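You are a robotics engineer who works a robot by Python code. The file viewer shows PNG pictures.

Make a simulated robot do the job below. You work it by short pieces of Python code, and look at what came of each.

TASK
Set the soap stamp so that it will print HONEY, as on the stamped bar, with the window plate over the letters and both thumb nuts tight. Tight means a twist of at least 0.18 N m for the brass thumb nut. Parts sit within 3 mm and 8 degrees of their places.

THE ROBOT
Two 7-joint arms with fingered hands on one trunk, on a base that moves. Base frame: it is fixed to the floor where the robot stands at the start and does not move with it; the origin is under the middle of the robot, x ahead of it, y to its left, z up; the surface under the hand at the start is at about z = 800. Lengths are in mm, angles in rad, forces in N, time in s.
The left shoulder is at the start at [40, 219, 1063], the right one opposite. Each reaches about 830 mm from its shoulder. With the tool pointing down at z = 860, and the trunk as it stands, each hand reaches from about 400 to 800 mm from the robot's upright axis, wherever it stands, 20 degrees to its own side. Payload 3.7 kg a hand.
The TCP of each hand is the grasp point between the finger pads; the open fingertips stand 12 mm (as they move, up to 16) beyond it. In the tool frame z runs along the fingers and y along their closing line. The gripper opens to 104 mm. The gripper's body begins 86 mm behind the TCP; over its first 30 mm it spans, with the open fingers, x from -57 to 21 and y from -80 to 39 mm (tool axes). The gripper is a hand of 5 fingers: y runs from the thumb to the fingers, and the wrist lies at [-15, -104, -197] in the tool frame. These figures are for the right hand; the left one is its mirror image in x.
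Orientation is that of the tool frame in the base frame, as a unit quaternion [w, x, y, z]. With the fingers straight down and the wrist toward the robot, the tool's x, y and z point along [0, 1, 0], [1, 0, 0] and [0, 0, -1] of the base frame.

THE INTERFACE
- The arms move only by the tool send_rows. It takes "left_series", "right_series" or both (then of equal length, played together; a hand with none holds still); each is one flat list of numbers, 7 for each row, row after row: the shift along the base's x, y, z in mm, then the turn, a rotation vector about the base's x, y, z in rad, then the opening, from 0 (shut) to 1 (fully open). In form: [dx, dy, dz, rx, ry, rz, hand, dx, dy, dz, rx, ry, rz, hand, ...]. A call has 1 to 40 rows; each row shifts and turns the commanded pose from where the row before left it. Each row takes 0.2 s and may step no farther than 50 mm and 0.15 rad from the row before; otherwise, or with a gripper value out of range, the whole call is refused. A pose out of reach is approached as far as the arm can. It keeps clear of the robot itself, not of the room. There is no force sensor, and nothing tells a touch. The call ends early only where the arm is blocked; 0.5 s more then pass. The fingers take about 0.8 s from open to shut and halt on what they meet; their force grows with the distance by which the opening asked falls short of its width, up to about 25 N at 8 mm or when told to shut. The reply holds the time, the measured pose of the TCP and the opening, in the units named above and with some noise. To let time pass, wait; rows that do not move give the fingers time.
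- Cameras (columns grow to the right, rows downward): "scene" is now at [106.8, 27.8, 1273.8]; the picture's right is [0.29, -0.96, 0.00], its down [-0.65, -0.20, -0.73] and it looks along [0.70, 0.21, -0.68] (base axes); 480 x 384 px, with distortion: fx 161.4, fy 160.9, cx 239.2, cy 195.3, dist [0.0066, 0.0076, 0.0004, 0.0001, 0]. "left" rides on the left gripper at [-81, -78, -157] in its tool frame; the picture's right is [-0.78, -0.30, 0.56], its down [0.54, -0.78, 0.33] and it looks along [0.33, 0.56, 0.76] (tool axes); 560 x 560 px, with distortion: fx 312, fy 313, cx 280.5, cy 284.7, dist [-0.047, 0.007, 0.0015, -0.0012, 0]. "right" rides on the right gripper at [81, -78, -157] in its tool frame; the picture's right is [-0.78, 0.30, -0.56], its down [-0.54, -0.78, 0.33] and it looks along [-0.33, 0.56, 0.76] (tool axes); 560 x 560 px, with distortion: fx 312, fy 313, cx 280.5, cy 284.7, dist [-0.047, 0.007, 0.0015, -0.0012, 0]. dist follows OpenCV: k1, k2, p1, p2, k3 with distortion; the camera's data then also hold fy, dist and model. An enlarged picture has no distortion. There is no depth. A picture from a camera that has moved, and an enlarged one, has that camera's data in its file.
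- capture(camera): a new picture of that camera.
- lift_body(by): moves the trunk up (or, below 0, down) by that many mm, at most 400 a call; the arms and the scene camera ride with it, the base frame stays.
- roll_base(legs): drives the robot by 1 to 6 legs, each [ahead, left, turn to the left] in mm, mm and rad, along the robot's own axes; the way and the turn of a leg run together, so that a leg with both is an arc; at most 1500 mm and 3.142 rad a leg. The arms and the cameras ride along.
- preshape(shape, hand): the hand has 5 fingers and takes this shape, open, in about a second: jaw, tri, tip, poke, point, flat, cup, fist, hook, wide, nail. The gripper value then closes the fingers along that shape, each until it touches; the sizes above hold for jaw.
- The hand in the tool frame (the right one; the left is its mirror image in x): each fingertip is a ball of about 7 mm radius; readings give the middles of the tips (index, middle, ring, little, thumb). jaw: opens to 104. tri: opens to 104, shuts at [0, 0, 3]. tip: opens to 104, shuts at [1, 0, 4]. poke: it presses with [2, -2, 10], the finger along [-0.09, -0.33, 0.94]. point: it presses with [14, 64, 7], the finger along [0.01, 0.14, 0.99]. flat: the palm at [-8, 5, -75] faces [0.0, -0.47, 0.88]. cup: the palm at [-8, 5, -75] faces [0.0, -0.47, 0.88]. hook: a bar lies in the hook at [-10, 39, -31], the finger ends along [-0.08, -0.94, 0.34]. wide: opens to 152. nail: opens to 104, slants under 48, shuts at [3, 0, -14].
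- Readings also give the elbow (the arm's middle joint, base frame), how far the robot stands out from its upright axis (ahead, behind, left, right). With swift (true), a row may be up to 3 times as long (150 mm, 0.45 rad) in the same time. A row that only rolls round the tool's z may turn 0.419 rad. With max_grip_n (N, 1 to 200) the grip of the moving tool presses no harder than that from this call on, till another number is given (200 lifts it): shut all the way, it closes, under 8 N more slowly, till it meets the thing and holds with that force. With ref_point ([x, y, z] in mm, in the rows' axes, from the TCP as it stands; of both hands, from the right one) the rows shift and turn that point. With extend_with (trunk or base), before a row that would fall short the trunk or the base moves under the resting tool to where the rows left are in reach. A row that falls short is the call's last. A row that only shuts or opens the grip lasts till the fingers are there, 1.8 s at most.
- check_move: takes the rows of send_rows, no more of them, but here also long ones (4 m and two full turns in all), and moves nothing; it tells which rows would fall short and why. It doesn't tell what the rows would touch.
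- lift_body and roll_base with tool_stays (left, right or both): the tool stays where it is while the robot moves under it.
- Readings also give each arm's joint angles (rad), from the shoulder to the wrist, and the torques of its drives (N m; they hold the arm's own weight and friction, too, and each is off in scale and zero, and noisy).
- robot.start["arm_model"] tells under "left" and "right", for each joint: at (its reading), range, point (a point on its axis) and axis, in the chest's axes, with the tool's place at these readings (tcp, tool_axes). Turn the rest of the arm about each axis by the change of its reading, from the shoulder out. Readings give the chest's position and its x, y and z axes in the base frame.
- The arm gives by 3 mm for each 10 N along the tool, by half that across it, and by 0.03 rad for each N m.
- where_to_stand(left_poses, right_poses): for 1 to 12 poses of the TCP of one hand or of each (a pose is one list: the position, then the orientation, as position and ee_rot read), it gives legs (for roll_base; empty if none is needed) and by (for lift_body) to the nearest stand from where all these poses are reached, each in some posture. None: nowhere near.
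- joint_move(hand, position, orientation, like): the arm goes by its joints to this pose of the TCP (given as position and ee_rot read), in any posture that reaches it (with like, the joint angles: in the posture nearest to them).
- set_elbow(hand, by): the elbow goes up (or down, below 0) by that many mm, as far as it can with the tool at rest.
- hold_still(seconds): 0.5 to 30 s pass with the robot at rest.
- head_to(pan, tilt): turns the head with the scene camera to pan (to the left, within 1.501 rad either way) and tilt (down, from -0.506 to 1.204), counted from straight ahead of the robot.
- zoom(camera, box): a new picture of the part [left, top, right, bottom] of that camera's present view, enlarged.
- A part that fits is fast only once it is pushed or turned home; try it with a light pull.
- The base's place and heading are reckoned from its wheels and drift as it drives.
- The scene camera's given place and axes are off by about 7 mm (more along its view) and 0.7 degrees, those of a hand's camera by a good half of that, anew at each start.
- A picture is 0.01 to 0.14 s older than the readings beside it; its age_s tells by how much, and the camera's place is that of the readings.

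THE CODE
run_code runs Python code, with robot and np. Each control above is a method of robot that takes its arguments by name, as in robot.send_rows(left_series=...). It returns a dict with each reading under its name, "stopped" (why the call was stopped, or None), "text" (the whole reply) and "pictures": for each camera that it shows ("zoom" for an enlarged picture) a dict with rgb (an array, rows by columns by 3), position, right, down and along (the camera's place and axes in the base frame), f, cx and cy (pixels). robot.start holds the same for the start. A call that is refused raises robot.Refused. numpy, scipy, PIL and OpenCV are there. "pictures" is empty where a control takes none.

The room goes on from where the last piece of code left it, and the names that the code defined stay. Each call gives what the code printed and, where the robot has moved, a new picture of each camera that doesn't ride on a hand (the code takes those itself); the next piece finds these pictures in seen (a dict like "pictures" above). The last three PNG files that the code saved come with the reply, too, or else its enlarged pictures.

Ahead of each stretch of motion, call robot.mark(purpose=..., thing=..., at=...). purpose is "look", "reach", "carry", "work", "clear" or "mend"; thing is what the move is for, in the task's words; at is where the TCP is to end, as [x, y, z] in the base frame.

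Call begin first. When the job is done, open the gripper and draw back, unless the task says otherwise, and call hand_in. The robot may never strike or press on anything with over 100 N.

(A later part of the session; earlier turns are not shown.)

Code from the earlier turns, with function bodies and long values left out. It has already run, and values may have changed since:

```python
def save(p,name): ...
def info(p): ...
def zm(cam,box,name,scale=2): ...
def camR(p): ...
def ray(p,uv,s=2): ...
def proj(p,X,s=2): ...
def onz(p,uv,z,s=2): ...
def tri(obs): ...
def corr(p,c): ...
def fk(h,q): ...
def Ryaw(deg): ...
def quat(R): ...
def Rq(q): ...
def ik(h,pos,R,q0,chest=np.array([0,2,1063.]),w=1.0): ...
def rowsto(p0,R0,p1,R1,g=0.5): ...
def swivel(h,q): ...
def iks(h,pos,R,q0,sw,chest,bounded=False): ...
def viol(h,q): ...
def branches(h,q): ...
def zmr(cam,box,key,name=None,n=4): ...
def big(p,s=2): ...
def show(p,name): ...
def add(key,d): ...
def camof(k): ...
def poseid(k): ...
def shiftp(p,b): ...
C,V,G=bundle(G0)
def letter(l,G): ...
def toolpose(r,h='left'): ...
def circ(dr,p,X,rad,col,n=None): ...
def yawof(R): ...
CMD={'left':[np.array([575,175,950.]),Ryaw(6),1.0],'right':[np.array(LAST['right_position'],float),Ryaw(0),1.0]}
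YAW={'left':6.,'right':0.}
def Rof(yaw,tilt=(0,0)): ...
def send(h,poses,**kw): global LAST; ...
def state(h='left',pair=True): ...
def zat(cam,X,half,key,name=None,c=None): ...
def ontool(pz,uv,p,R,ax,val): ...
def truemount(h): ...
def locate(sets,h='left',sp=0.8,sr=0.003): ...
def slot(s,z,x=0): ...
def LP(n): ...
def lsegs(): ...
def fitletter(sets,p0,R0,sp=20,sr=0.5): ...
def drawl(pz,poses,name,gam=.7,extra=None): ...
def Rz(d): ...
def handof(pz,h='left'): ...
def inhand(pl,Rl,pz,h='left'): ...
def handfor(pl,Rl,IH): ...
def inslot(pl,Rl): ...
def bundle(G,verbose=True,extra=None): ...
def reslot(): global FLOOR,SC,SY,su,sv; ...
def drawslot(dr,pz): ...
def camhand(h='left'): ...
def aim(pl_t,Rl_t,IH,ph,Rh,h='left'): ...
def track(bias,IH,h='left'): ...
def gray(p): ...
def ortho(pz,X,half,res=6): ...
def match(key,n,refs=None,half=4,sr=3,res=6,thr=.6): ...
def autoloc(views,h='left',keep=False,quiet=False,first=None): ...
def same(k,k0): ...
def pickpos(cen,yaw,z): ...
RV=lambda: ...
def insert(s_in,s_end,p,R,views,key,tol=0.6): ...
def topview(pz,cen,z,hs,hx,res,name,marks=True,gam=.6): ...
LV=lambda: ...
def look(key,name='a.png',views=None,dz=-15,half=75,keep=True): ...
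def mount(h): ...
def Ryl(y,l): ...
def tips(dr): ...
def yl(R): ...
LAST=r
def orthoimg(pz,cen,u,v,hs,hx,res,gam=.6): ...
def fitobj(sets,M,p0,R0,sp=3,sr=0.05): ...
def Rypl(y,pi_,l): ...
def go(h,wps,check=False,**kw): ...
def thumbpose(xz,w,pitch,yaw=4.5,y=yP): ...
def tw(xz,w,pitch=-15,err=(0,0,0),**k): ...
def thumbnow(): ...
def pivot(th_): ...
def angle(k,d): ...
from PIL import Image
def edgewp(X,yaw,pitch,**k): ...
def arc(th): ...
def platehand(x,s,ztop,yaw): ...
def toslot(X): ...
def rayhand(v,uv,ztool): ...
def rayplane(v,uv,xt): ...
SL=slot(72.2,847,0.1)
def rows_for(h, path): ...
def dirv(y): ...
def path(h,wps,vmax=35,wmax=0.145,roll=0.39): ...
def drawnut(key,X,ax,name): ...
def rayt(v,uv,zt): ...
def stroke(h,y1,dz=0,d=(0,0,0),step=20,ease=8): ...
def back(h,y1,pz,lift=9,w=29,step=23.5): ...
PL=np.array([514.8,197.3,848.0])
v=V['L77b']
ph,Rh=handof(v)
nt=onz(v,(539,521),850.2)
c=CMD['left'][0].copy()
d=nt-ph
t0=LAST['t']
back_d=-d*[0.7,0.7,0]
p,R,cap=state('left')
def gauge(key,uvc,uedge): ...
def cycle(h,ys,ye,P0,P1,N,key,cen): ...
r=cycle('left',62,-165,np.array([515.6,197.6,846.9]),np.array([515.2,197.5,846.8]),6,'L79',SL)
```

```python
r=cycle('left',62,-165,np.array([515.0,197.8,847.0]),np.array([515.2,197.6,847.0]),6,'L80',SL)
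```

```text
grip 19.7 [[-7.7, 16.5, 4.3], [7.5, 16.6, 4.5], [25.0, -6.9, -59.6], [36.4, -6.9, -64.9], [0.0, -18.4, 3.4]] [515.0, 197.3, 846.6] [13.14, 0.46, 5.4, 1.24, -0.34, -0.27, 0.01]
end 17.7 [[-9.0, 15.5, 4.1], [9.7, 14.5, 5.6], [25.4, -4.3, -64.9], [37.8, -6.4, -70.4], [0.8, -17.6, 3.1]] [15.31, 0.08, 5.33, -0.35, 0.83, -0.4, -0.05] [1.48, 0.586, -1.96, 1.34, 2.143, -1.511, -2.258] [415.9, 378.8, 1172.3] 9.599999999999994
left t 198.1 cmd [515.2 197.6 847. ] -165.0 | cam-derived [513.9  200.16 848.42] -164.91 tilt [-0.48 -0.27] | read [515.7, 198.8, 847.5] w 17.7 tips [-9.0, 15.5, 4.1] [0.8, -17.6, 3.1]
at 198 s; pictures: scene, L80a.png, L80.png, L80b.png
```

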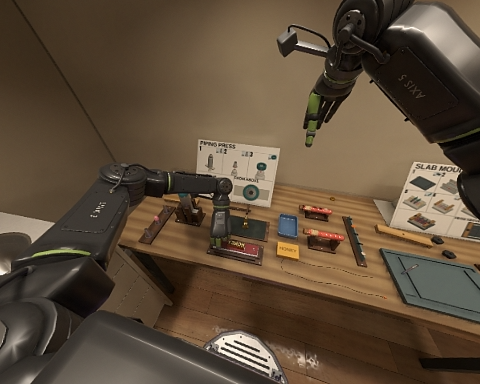

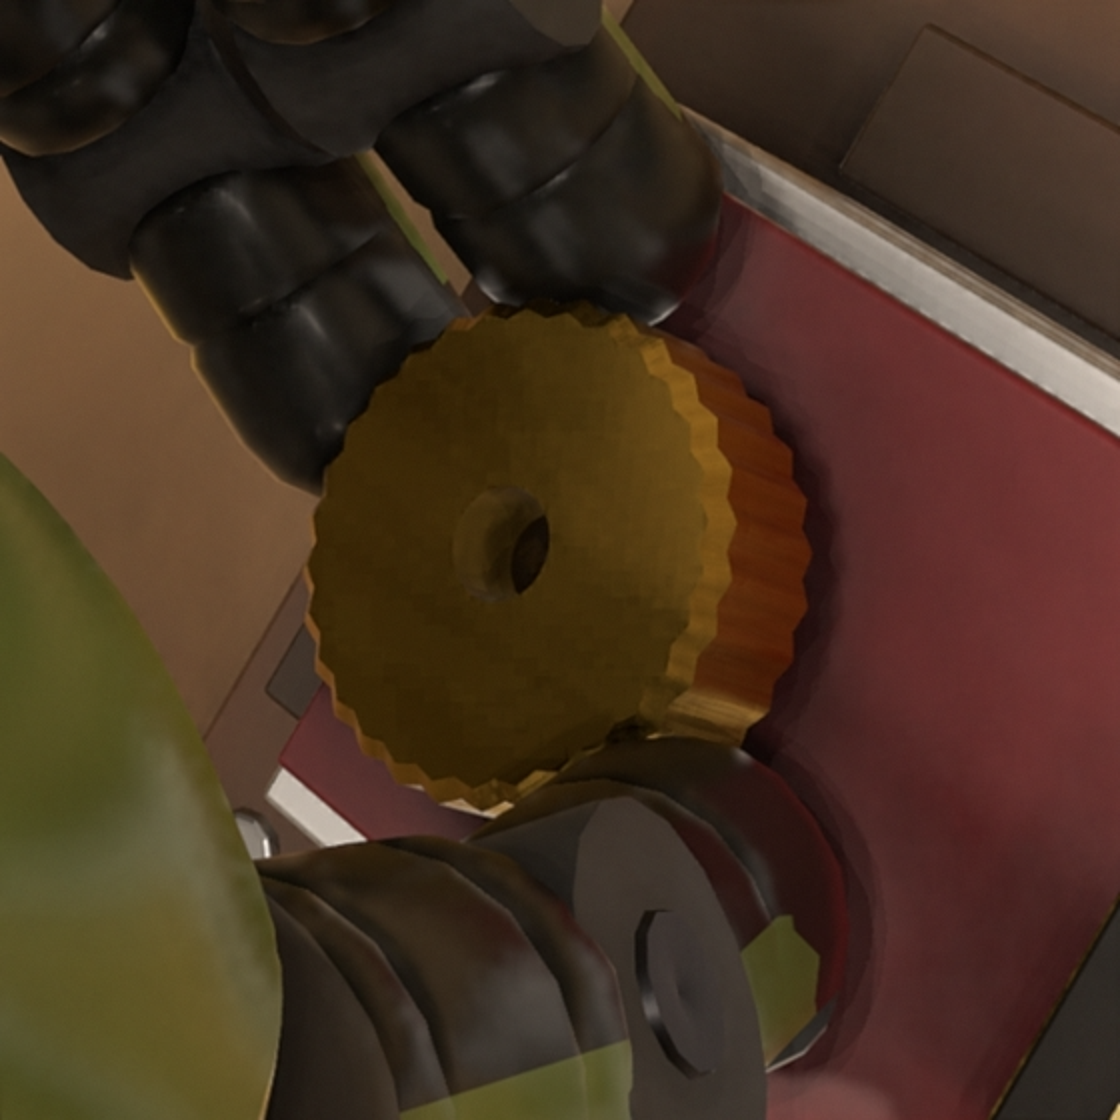

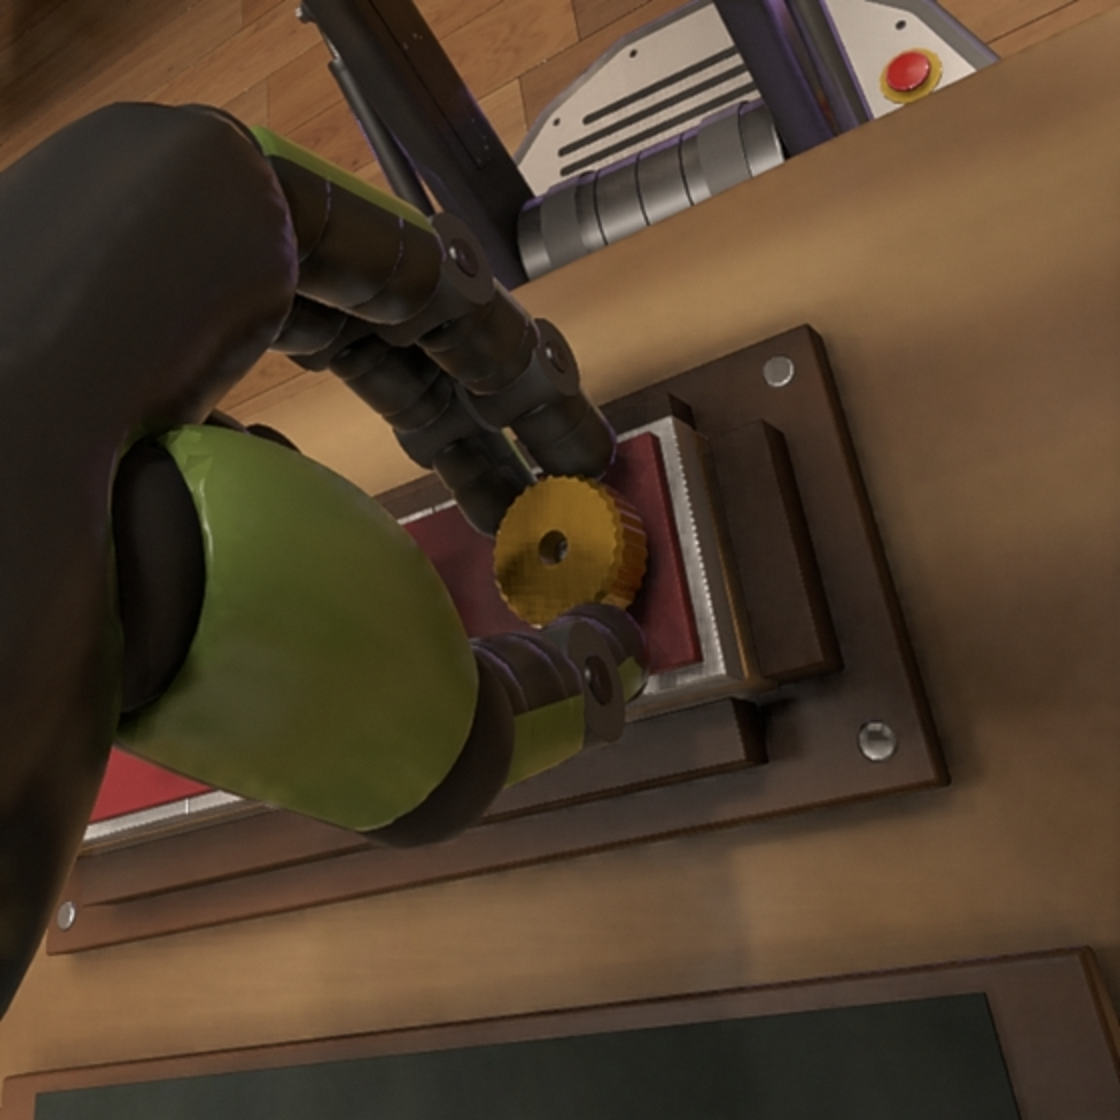

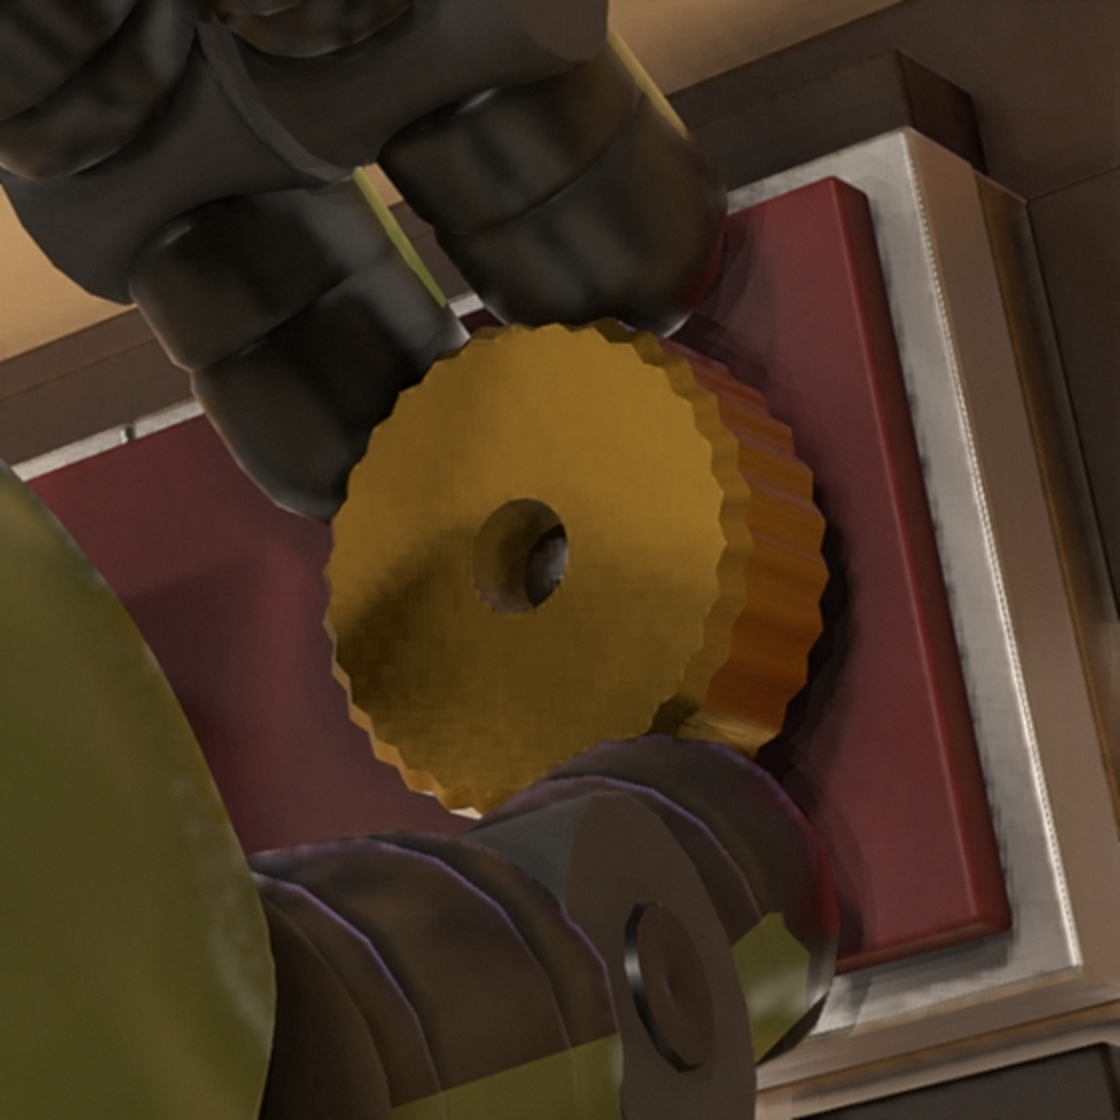

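```python
import cv2
def imgof(key):
    im=big(V[key]); return np.asarray(im if isinstance(im,np.ndarray) else im.convert('RGB')).astype(np.float32)
def knurl(key,uv,ztop,frame='hand',h='left',ret=False):
    v=V[key]; ph,Rh=handof(v) if h=='left' else handof(v,h); X=onz(v,uv,ztop); im=imgof(key)
    y0=np.degrees(np.arctan2(Rh[1,1],Rh[0,1]))
    cam=np.degrees(np.arctan2(*(v['position']-X)[[1,0]]))
    th=np.arange(-70,70,0.25)+cam; rr=np.arange(11.0,14.5,0.05)
    strips=[]
    for dz in (-9,):
        Pp=X+np.stack([np.outer(rr,np.cos(np.radians(th))),np.outer(rr,np.sin(np.radians(th))),np.full((len(rr),len(th)),dz)],-1)
        u=proj(v,Pp.reshape(-1,3)).reshape(len(rr),len(th),2).astype(np.float32)
        strips.append(cv2.remap(im,u[...,0],u[...,1],cv2.INTER_LINEAR))
    S_=strips[0]; g=S_[...,1]-0.5*S_[...,2]
    sig=g[15:60].mean(0); sig=sig-cv2.GaussianBlur(sig.reshape(1,-1),(0,0),25).ravel()
    w=np.hanning(len(th))
    out={}
    for N in (28,30,32,36):
        z=np.sum(w*sig*np.exp(1j*N*np.radians(th))); out[N]=(round(abs(z)/w.sum(),2),np.degrees(np.angle(z))/N)
    N=max(out,key=lambda k:out[k][0]); per=360/N
    print(key,'N',N,{k:o[0] for k,o in out.items()},'phase world %.1f hand %.1f (period %.1f) yaw %.1f'%(out[N][1]%per,(out[N][1]-y0)%per,per,y0))
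    return S_
SS=[knurl(k,uv,z) for k,uv,z in [('L74b',(540,541),850.5),('L75b',(528,541),850.3),('L76b',(530.5,565),850.1),('L77b',(539,521),850.1),('L78b',(515.5,547),849.6),('L79a',(492,540),849.6),('L79b',(514,556.5),849.1),('L80a',(501,543),849.1),('L80b',(521,556),848.8)]]
Image.fromarray(np.clip(np.vstack(SS)*1.6,0,255).astype(np.uint8)).resize((1120,1260)).save('k.png')
```

```text
L74b N 28 {28: np.float64(1.64), 30: np.float64(1.45), 32: np.float64(0.74), 36: np.float64(0.41)} phase world 7.4 hand 11.8 (period 12.9) yaw 59.8
L75b N 28 {28: np.float64(1.21), 30: np.float64(1.16), 32: np.float64(0.66), 36: np.float64(0.2)} phase world 1.2 hand 3.6 (period 12.9) yaw -41.0
L76b N 28 {28: np.float64(1.59), 30: np.float64(1.46), 32: np.float64(0.94), 36: np.float64(0.42)} phase world 1.0 hand 6.9 (period 12.9) yaw -160.1
L77b N 30 {28: np.float64(1.49), 30: np.float64(1.55), 32: np.float64(0.48), 36: np.float64(0.48)} phase world 5.1 hand 7.0 (period 12.0) yaw 70.1
L78b N 28 {28: np.float64(1.72), 30: np.float64(1.37), 32: np.float64(0.62), 36: np.float64(0.48)} phase world 7.2 hand 5.2 (period 12.9) yaw -165.1
L79a N 28 {28: np.float64(1.14), 30: np.float64(1.13), 32: np.float64(0.49), 36: np.float64(0.21)} phase world 3.5 hand 6.1 (period 12.9) yaw 61.6
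L79b N 28 {28: np.float64(1.24), 30: np.float64(1.24), 32: np.float64(0.76), 36: np.float64(0.32)} phase world 5.1 hand 3.0 (period 12.9) yaw -165.1
L80a N 28 {28: np.float64(1.35), 30: np.float64(1.16), 32: np.float64(0.38), 36: np.float64(0.66)} phase world 1.3 hand 3.7 (period 12.9) yaw 61.8
L80b N 28 {28: np.float64(1.56), 30: np.float64(1.3), 32: np.float64(0.71), 36: np.float64(0.29)} phase world 4.0 hand 1.8 (period 12.9) yaw -164.9
at 198 s; pictures: k.png
```

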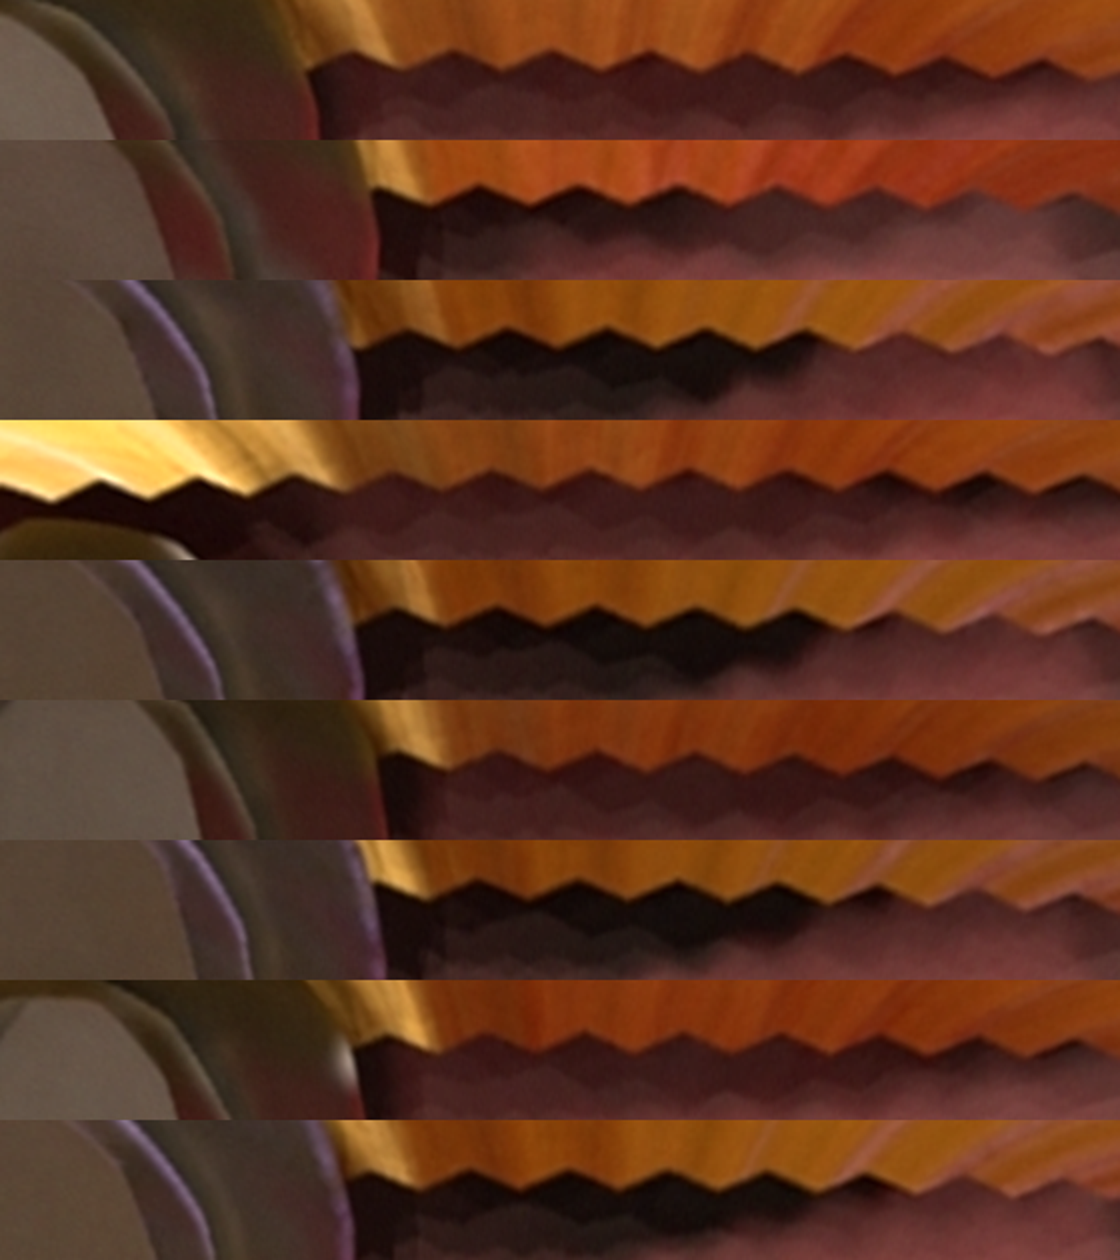

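```python
r=cycle('left',62,-165,np.array([515.0,197.8,847.2]),np.array([515.2,197.4,847.0]),6,'L81',SL)
```

```text
grip 19.6 [[-9.2, 16.6, 3.5], [7.7, 16.0, 4.2], [24.8, -5.9, -56.7], [37.3, -8.2, -62.6], [0.4, -18.8, 4.0]] [515.9, 198.8, 847.6] [12.63, 0.94, 5.53, 1.58, -0.49, -0.71, 0.13]
end 17.4 [[-9.3, 16.4, 2.9], [7.7, 16.0, 4.2], [24.6, -5.1, -65.3], [37.2, -5.7, -70.7], [1.1, -17.6, 2.3]] [16.23, -0.57, 5.63, -0.02, 0.82, -0.43, 0.05] [1.461, 0.583, -1.951, 1.326, 2.129, -1.506, -2.267] [412.2, 378.9, 1174.4] 9.300000000000011
left t 207.4 cmd [515.2 197.4 847. ] -165.0 | cam-derived [515.15 200.58 847.91] -164.89 tilt [-0.17 -0.26] | read [516.2, 199.0, 847.0] w 17.4 tips [-9.3, 16.4, 2.9] [1.1, -17.6, 2.3]
at 207 s; pictures: scene, L81a.png, L81.png, L81b.png
```

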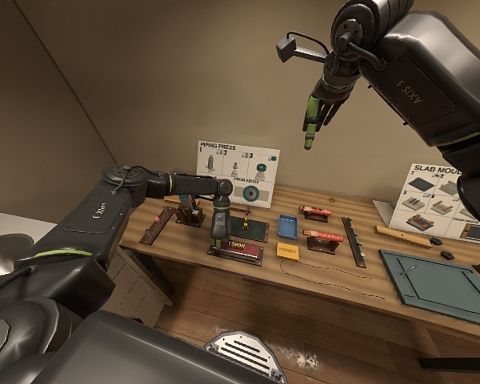

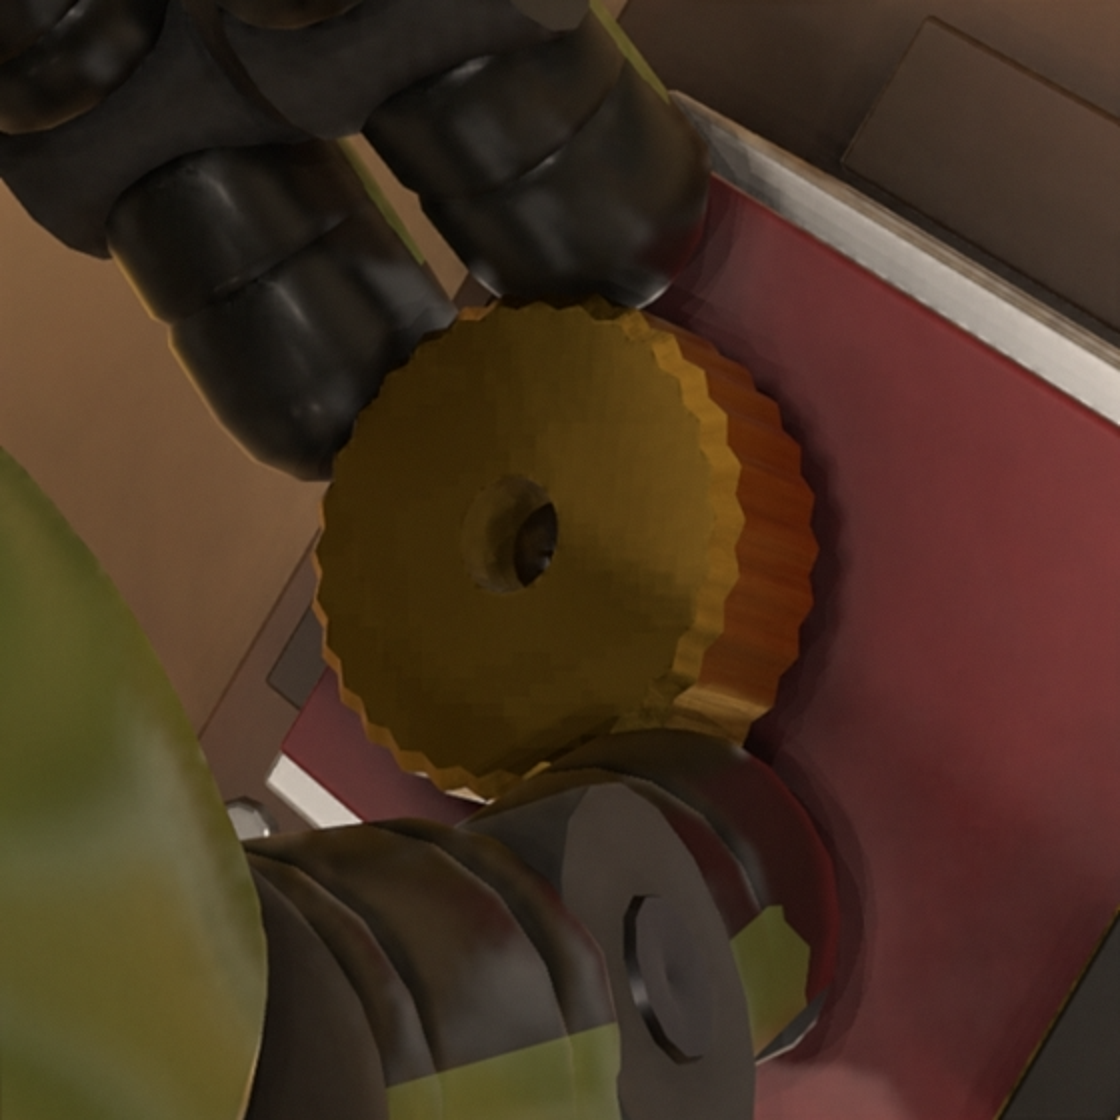

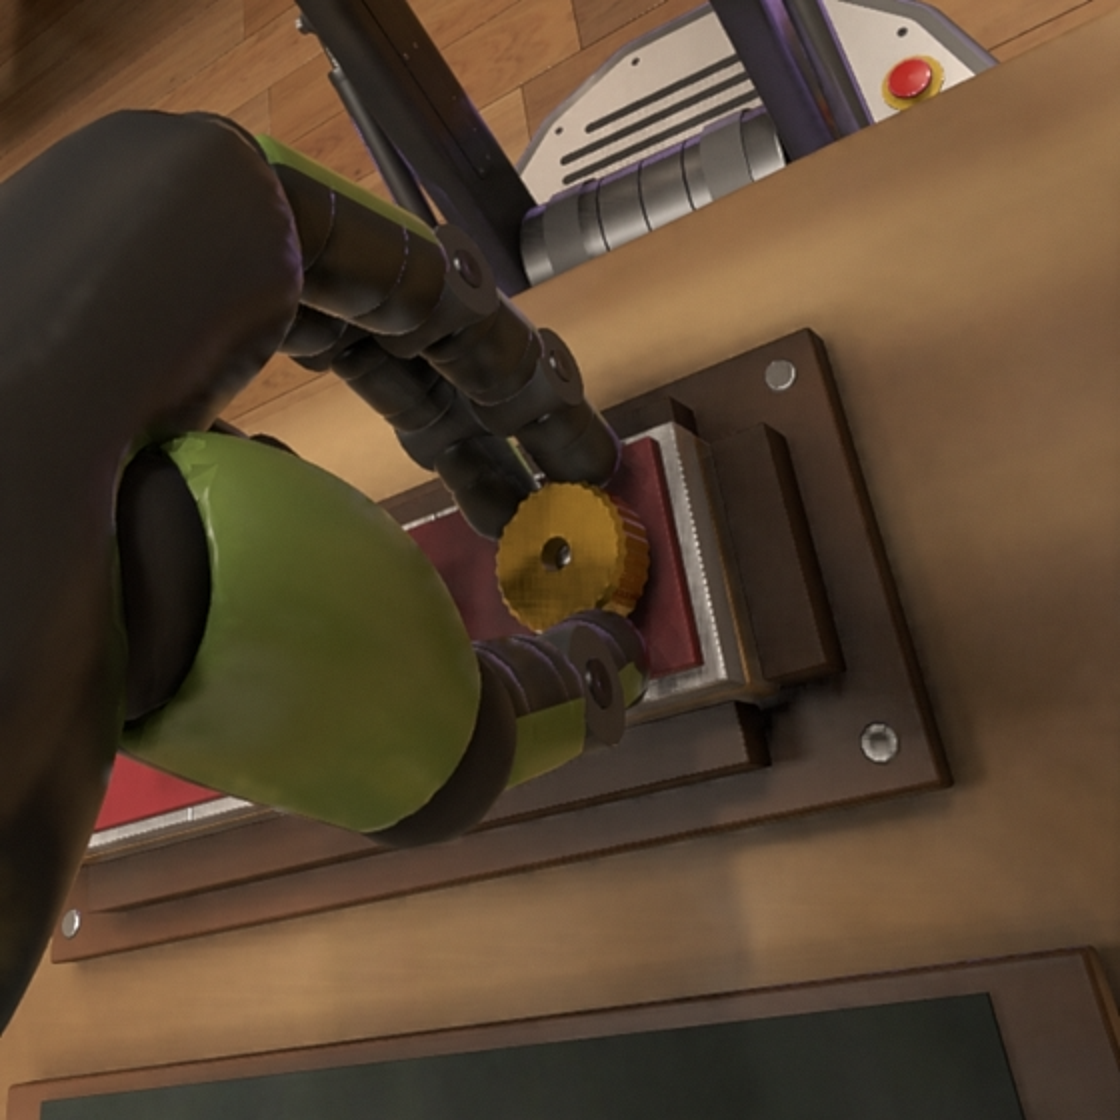

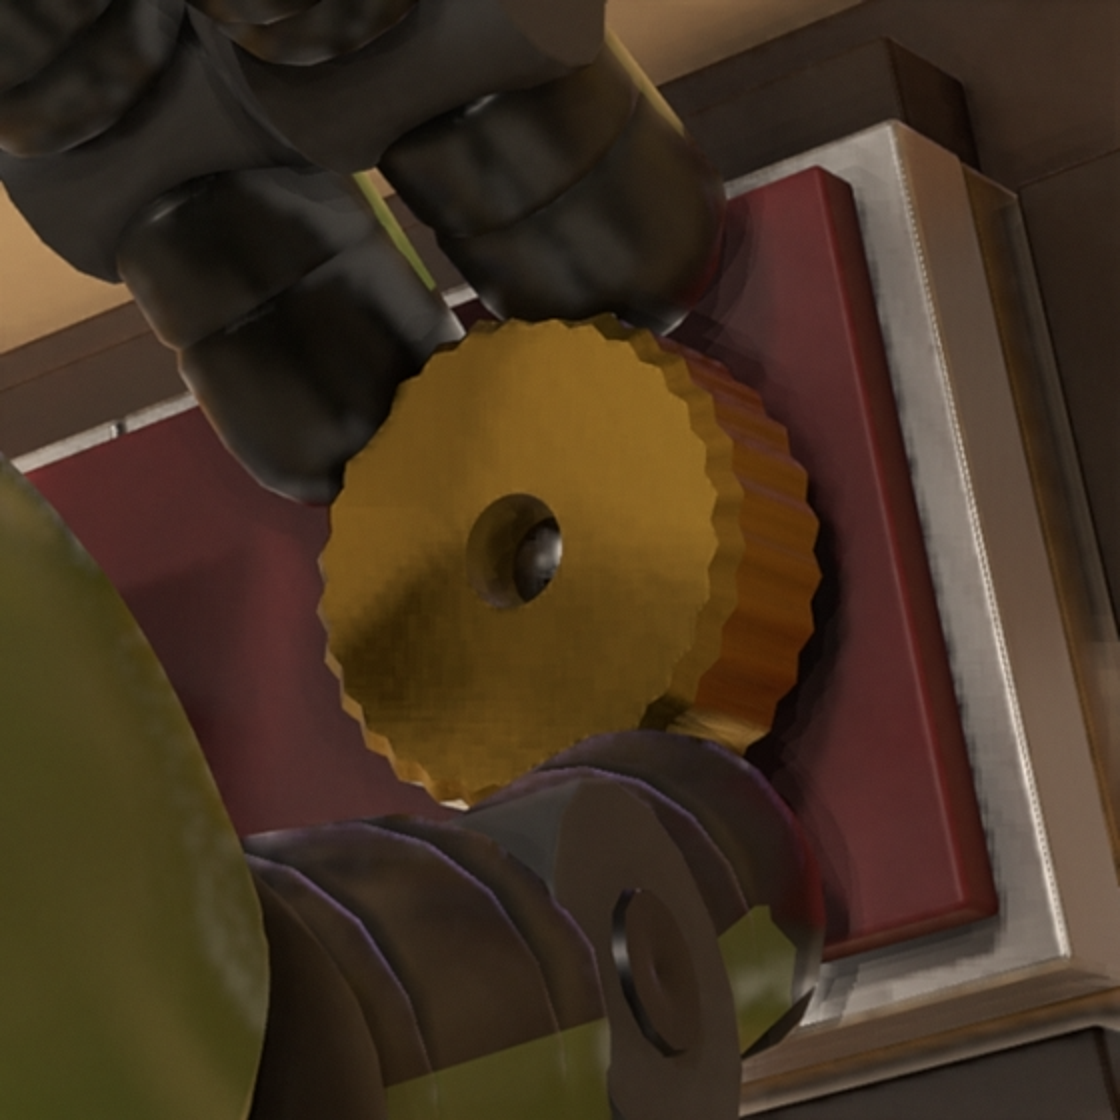

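```python
def knurl(key,uv,ztop,h='left',N=29):
    v=V[key]; ph,Rh=handof(v,h); X=onz(v,uv,ztop); im=imgof(key)
    y0=np.degrees(np.arctan2(Rh[1,1],Rh[0,1]))
    cam=np.degrees(np.arctan2(*(v['position']-X)[[1,0]]))
    th=(np.arange(-20,66,0.25) if h=='left' else np.arange(-66,20,0.25))+cam; rr=np.arange(11.0,14.5,0.05)
    Pp=X+np.stack([np.outer(rr,np.cos(np.radians(th))),np.outer(rr,np.sin(np.radians(th))),np.full((len(rr),len(th)),-9.)],-1)
    u=proj(v,Pp.reshape(-1,3)).reshape(len(rr),len(th),2).astype(np.float32)
    S_=cv2.remap(im,u[...,0],u[...,1],cv2.INTER_LINEAR); g=S_[...,1]-0.5*S_[...,2]+0.3*S_[...,0]
    sig=g[15:60].mean(0); sig=sig-cv2.GaussianBlur(sig.reshape(1,-1),(0,0),25).ravel()
    w=np.hanning(len(th)); z=np.sum(w*sig*np.exp(1j*N*np.radians(th))); per=360/N; a=np.degrees(np.angle(z))/N
    print(key,'amp %.1f phase world %.1f hand %.1f yaw %.1f'%(abs(z)/w.sum(),a%per,(a-y0)%per,y0))
    return S_
SS=[knurl(k,uv,z) for k,uv,z in [('L74b',(540,541),850.5),('L75b',(528,541),850.3),('L76b',(530.5,565),850.1),('L77b',(539,521),850.1),('L78b',(515.5,547),849.6),('L79a',(492,540),849.6),('L79b',(514,556.5),849.1),('L80a',(501,543),849.1),('L80b',(521,556),848.8),('L81a',(509,535),848.8),('L81b',(515,551.5),848.3)]]
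out=locate([('L81',dict(rnl=(780,374.5),rfl=(879.5,742),rfr=(70.5,923),mnl=(990,993),mnr=(41,1101)))],'left')
same('L81b','L81'); v=V['L81b']
hn=onz(v,(893,120),831.75); hf=onz(v,(1070,955),831.75); pn=onz(v,(817,166),835.8); pf=onz(v,(964,903),835.8)
print('holder corners',toslot(hn),toslot(hf),'plate',toslot(pn),toslot(pf))
for z in (847,848,849,850): print(z,toslot(onz(v,(515,551.5),z)))
```

```text
L74b amp 2.9 phase world 4.8 hand 7.0 yaw 59.8
L75b amp 2.6 phase world 7.8 hand 11.6 yaw -41.0
L76b amp 3.3 phase world 3.7 hand 2.4 yaw -160.1
L77b amp 2.7 phase world 7.6 hand 11.9 yaw 70.1
L78b amp 3.3 phase world 9.7 hand 1.0 yaw -165.1
L79a amp 1.9 phase world 1.1 hand 1.5 yaw 61.6
L79b amp 3.3 phase world 7.8 hand 11.5 yaw -165.1
L80a amp 2.0 phase world 11.6 hand 11.8 yaw 61.8
L80b amp 3.3 phase world 6.6 hand 10.1 yaw -164.9
L81a amp 1.9 phase world 10.5 hand 10.6 yaw 61.9
L81b amp 3.0 phase world 5.2 hand 8.7 yaw -164.9
located [514.57 199.17 847.74] -164.93 tilt [-0.21 -0.27] corr [-1.06  0.14  1.03] [ 0.05 -0.01  0.01] rms px 1.75
holder corners [-22.41  89.46 831.75] [ 22.85  89.44 831.75] plate [-19.58  86.31 835.8 ] [ 20.04  86.29 835.8 ]
847 [ -0.29  70.67 847.  ]
848 [  0.09  71.27 848.  ]
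849 [  0.47  71.87 849.  ]
850 [  0.85  72.47 850.  ]
at 207 s; pictures: none, as the robot has not moved
```

```python
def holeuv(key,ztop,h='left',rng=2.5):
    v=V[key]; ph,Rh=handof(v,h); im=cv2.GaussianBlur(imgof(key),(0,0),1.5)
    X0=np.r_[ph[:2],ztop]; res=0.05; g=np.arange(-rng-4,rng+4+1e-6,res)
    XX,YY=np.meshgrid(g,g); Pp=np.stack([XX+X0[0],YY+X0[1],np.full_like(XX,ztop)],-1)
    u=proj(v,Pp.reshape(-1,3)).reshape(len(g),len(g),2).astype(np.float32)
    O=np.log(cv2.remap(im,u[...,0],u[...,1],cv2.INTER_LINEAR)+8)
    gx=cv2.Sobel(O,cv2.CV_32F,1,0,ksize=3); gy=cv2.Sobel(O,cv2.CV_32F,0,1,ksize=3)
    sc=0; n=int(rng/res); m=len(g)//2
    for t in np.linspace(0,2*np.pi,90,endpoint=False):
        dx,dy=int(round(2.9*np.cos(t)/res)),int(round(2.9*np.sin(t)/res))
        sl=(slice(m+dy-n,m+dy+n+1),slice(m+dx-n,m+dx+n+1))
        sc=sc+np.sqrt(np.abs(gx[sl]*np.cos(t)+gy[sl]*np.sin(t)).sum(-1))
    i,j=np.unravel_index(np.argmax(sc),sc.shape)
    return proj(v,X0+[(j-n)*res,(i-n)*res,0])[0]
for k,uv,z in [('L74b',(540,541),850.5),('L75b',(528,541),850.3),('L77b',(539,521),850.1),('L79a',(492,540),849.6),('L80a',(501,543),849.1),('L80b',(521,556),848.8),('L81a',(509,535),848.8),('L81b',(515,551.5),848.3)]:
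    print(k,uv,holeuv(k,z))
def knurl(key,uv,ztop,h='left',N=29):
    v=V[key]; ph,Rh=handof(v,h)
    if uv is None: uv=holeuv(key,ztop,h)
    X=onz(v,uv,ztop); im=imgof(key)
    y0=np.degrees(np.arctan2(Rh[1,1],Rh[0,1]))
    cam=np.degrees(np.arctan2(*(v['position']-X)[[1,0]]))
    th=(np.arange(-20,66,0.25) if h=='left' else np.arange(-66,20,0.25))+cam; rr=np.arange(11.0,14.5,0.05)
    Pp=X+np.stack([np.outer(rr,np.cos(np.radians(th))),np.outer(rr,np.sin(np.radians(th))),np.full((len(rr),len(th)),-9.)],-1)
    u=proj(v,Pp.reshape(-1,3)).reshape(len(rr),len(th),2).astype(np.float32)
    S_=cv2.remap(im,u[...,0],u[...,1],cv2.INTER_LINEAR); g=S_[...,1]-0.5*S_[...,2]+0.3*S_[...,0]
    sig=g[15:60].mean(0); sig=sig-cv2.GaussianBlur(sig.reshape(1,-1),(0,0),25).ravel()
    w=np.hanning(len(th)); z=np.sum(w*sig*np.exp(1j*N*np.radians(th))); per=360/N; a=np.degrees(np.angle(z))/N
    print(key,'uv',np.round(uv),'amp %.1f phase world %.1f hand %.1f yaw %.1f'%(abs(z)/w.sum(),a%per,(a-y0)%per,y0))
    return a%per,(a-y0)%per,y0
def dph(a,b,per=360/29): return (a-b+per/2)%per-per/2
```

```text
L74b (540, 541) [538.   539.31]
L75b (528, 541) [524.85 540.27]
L77b (539, 521) [537.23 521.23]
L79a (492, 540) [490.68 537.48]
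L80a (501, 543) [499.41 543.88]
L80b (521, 556) [518.43 555.87]
L81a (509, 535) [507.89 534.17]
L81b (515, 551.5) [512.74 550.34]
at 207 s; pictures: none, as the robot has not moved
```

```python
def look_nut(h,key,z,name=None):
    zat(h,CMD[h][0]+[0,1.5 if h=='left' else 0,-1.5],47,key,name)
    return knurl(key,None,z,h)
r=go('left',back('left',62,np.array([515.0,197.6,847.2]))+[dict(g=0,n=1)],max_grip_n=7)
print('grip',r['left_gripper_width'],r['left_fingertips'],r['left_position'],r['left_joint torques'])
ph0=look_nut('left','L82_0',848.3,'a.png')
for i in range(1,6):
    r=go('left',[dict(yaw=YAW['left']-43.4,n=3)])
    print(r['left_gripper_width'],r['left_fingertips'][0],r['left_fingertips'][1],r['left_fingertips'][4],r['left_joint torques'])
    ph1=look_nut('left','L82_%d'%i,848.3,'b.png')
    dh=dph(ph1[1],ph0[1]); dw=dph(ph1[0],ph0[0]); print('   d hand %.1f  d world %.1f'%(dh,dw))
    ph0=ph1
    if abs(dh)>2.5: break
```

```text
grip 16.1 [[-8.7, 16.3, 5.2], [9.6, 14.7, 4.2], [24.9, -7.2, -59.8], [35.8, -6.6, -66.3], [-0.3, -17.9, 3.2]] [515.7, 199.2, 848.5] [12.71, 1.37, 5.15, 1.34, -0.49, -0.73, 0.05]
L82_0 uv [525. 553.] amp 2.2 phase world 9.0 hand 9.2 yaw 61.9
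16.2 [-8.7, 16.3, 5.2] [9.0, 15.9, 4.1] [0.4, -16.8, 3.0] [10.57, 1.23, 5.01, 2.69, -0.18, 0.07, 0.04]
L82_1 uv [555. 526.] amp 1.9 phase world 10.1 hand 4.1 yaw 18.4
   d hand -5.1  d world 1.1
at 214 s; pictures: scene, a.png, b.png
```

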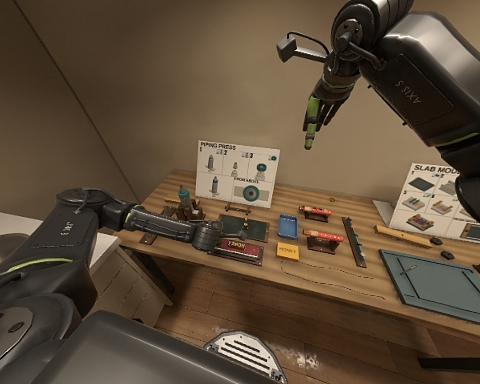

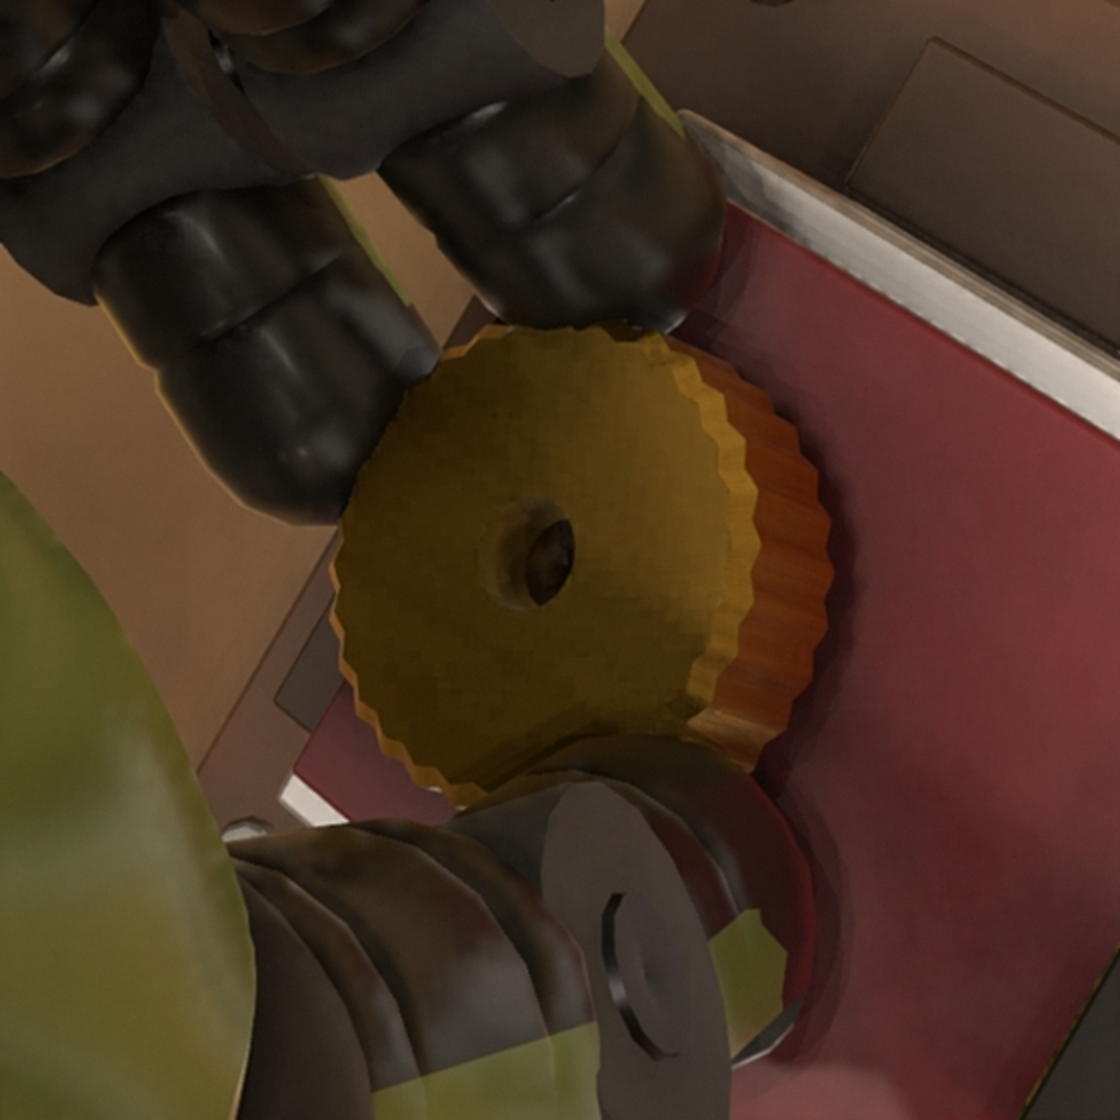

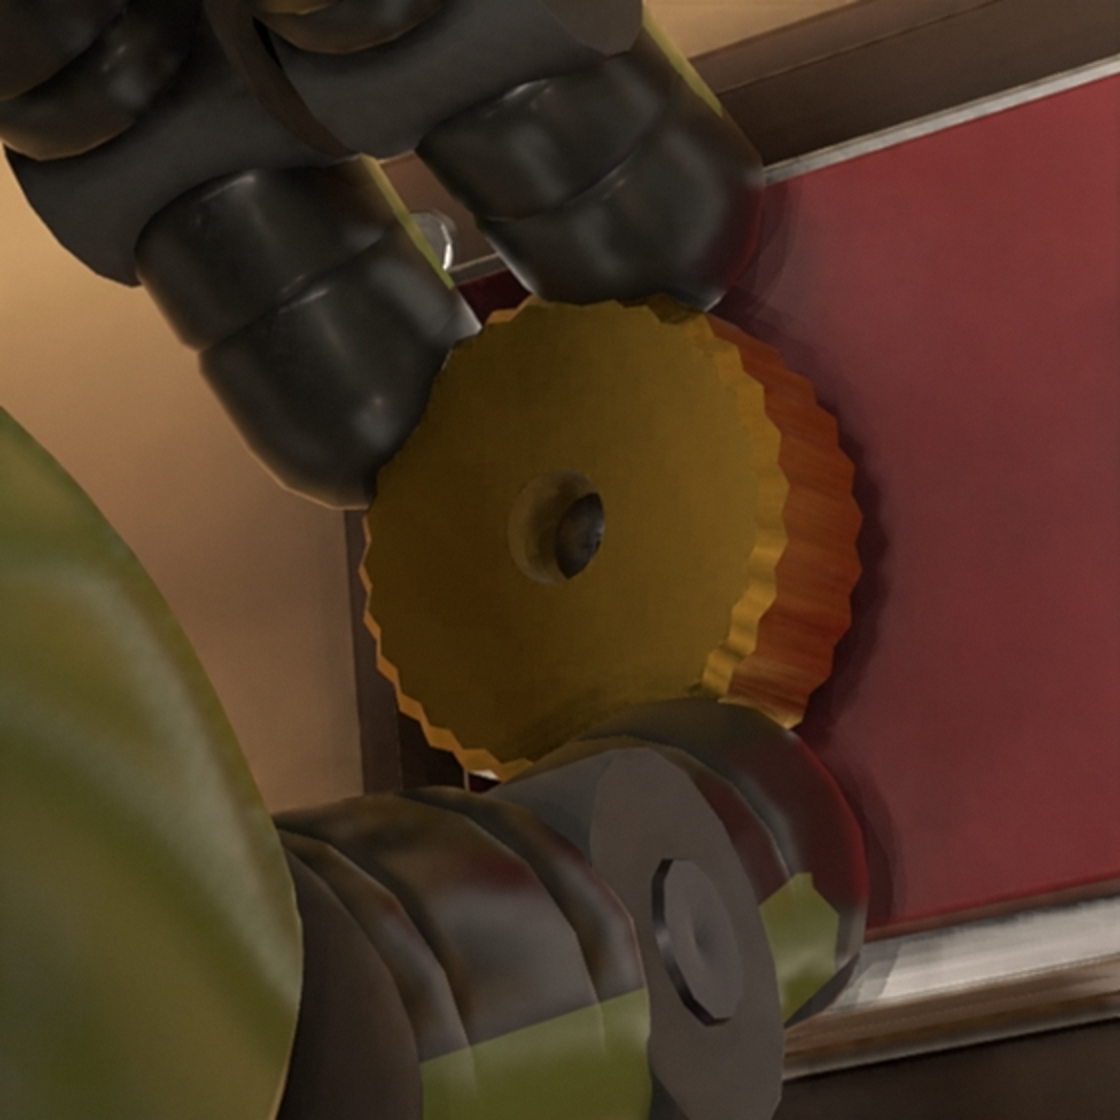

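```python
r=go('left',[dict(g=0,n=2)],max_grip_n=15)
print('grip',r['left_gripper_width'],r['left_fingertips'],r['left_position'],r['left_joint torques'])
ph0=look_nut('left','L83_0',848.3,'a.png')
r=go('left',[dict(yaw=YAW['left']-6,n=1)])
print(r['left_gripper_width'],r['left_fingertips'][0],r['left_fingertips'][1],r['left_fingertips'][4],r['left_joint torques'])
ph1=look_nut('left','L83_1',848.3,'b.png')
print('   d hand %.1f'%dph(ph1[1],ph0[1]))
```

```text
grip 14.5 [[-10.3, 15.4, 4.8], [9.1, 14.9, 3.9], [25.5, -5.9, -65.2], [36.7, -6.7, -69.3], [0.4, -16.8, 3.0]] [515.3, 198.3, 849.4] [10.36, 0.68, 5.07, 1.88, -0.36, 0.13, 0.05]
L83_0 uv [506. 555.] amp 1.7 phase world 9.0 hand 2.7 yaw 18.7
15.0 [-10.4, 14.7, 3.9] [9.1, 14.9, 3.9] [0.4, -16.8, 3.0] [11.77, 1.98, 5.52, 2.34, -0.62, -0.01, -0.05]
L83_1 uv [522. 561.] amp 1.4 phase world 3.5 hand 3.4 yaw 12.5
   d hand 0.7
at 215 s; pictures: scene, a.png, b.png
```

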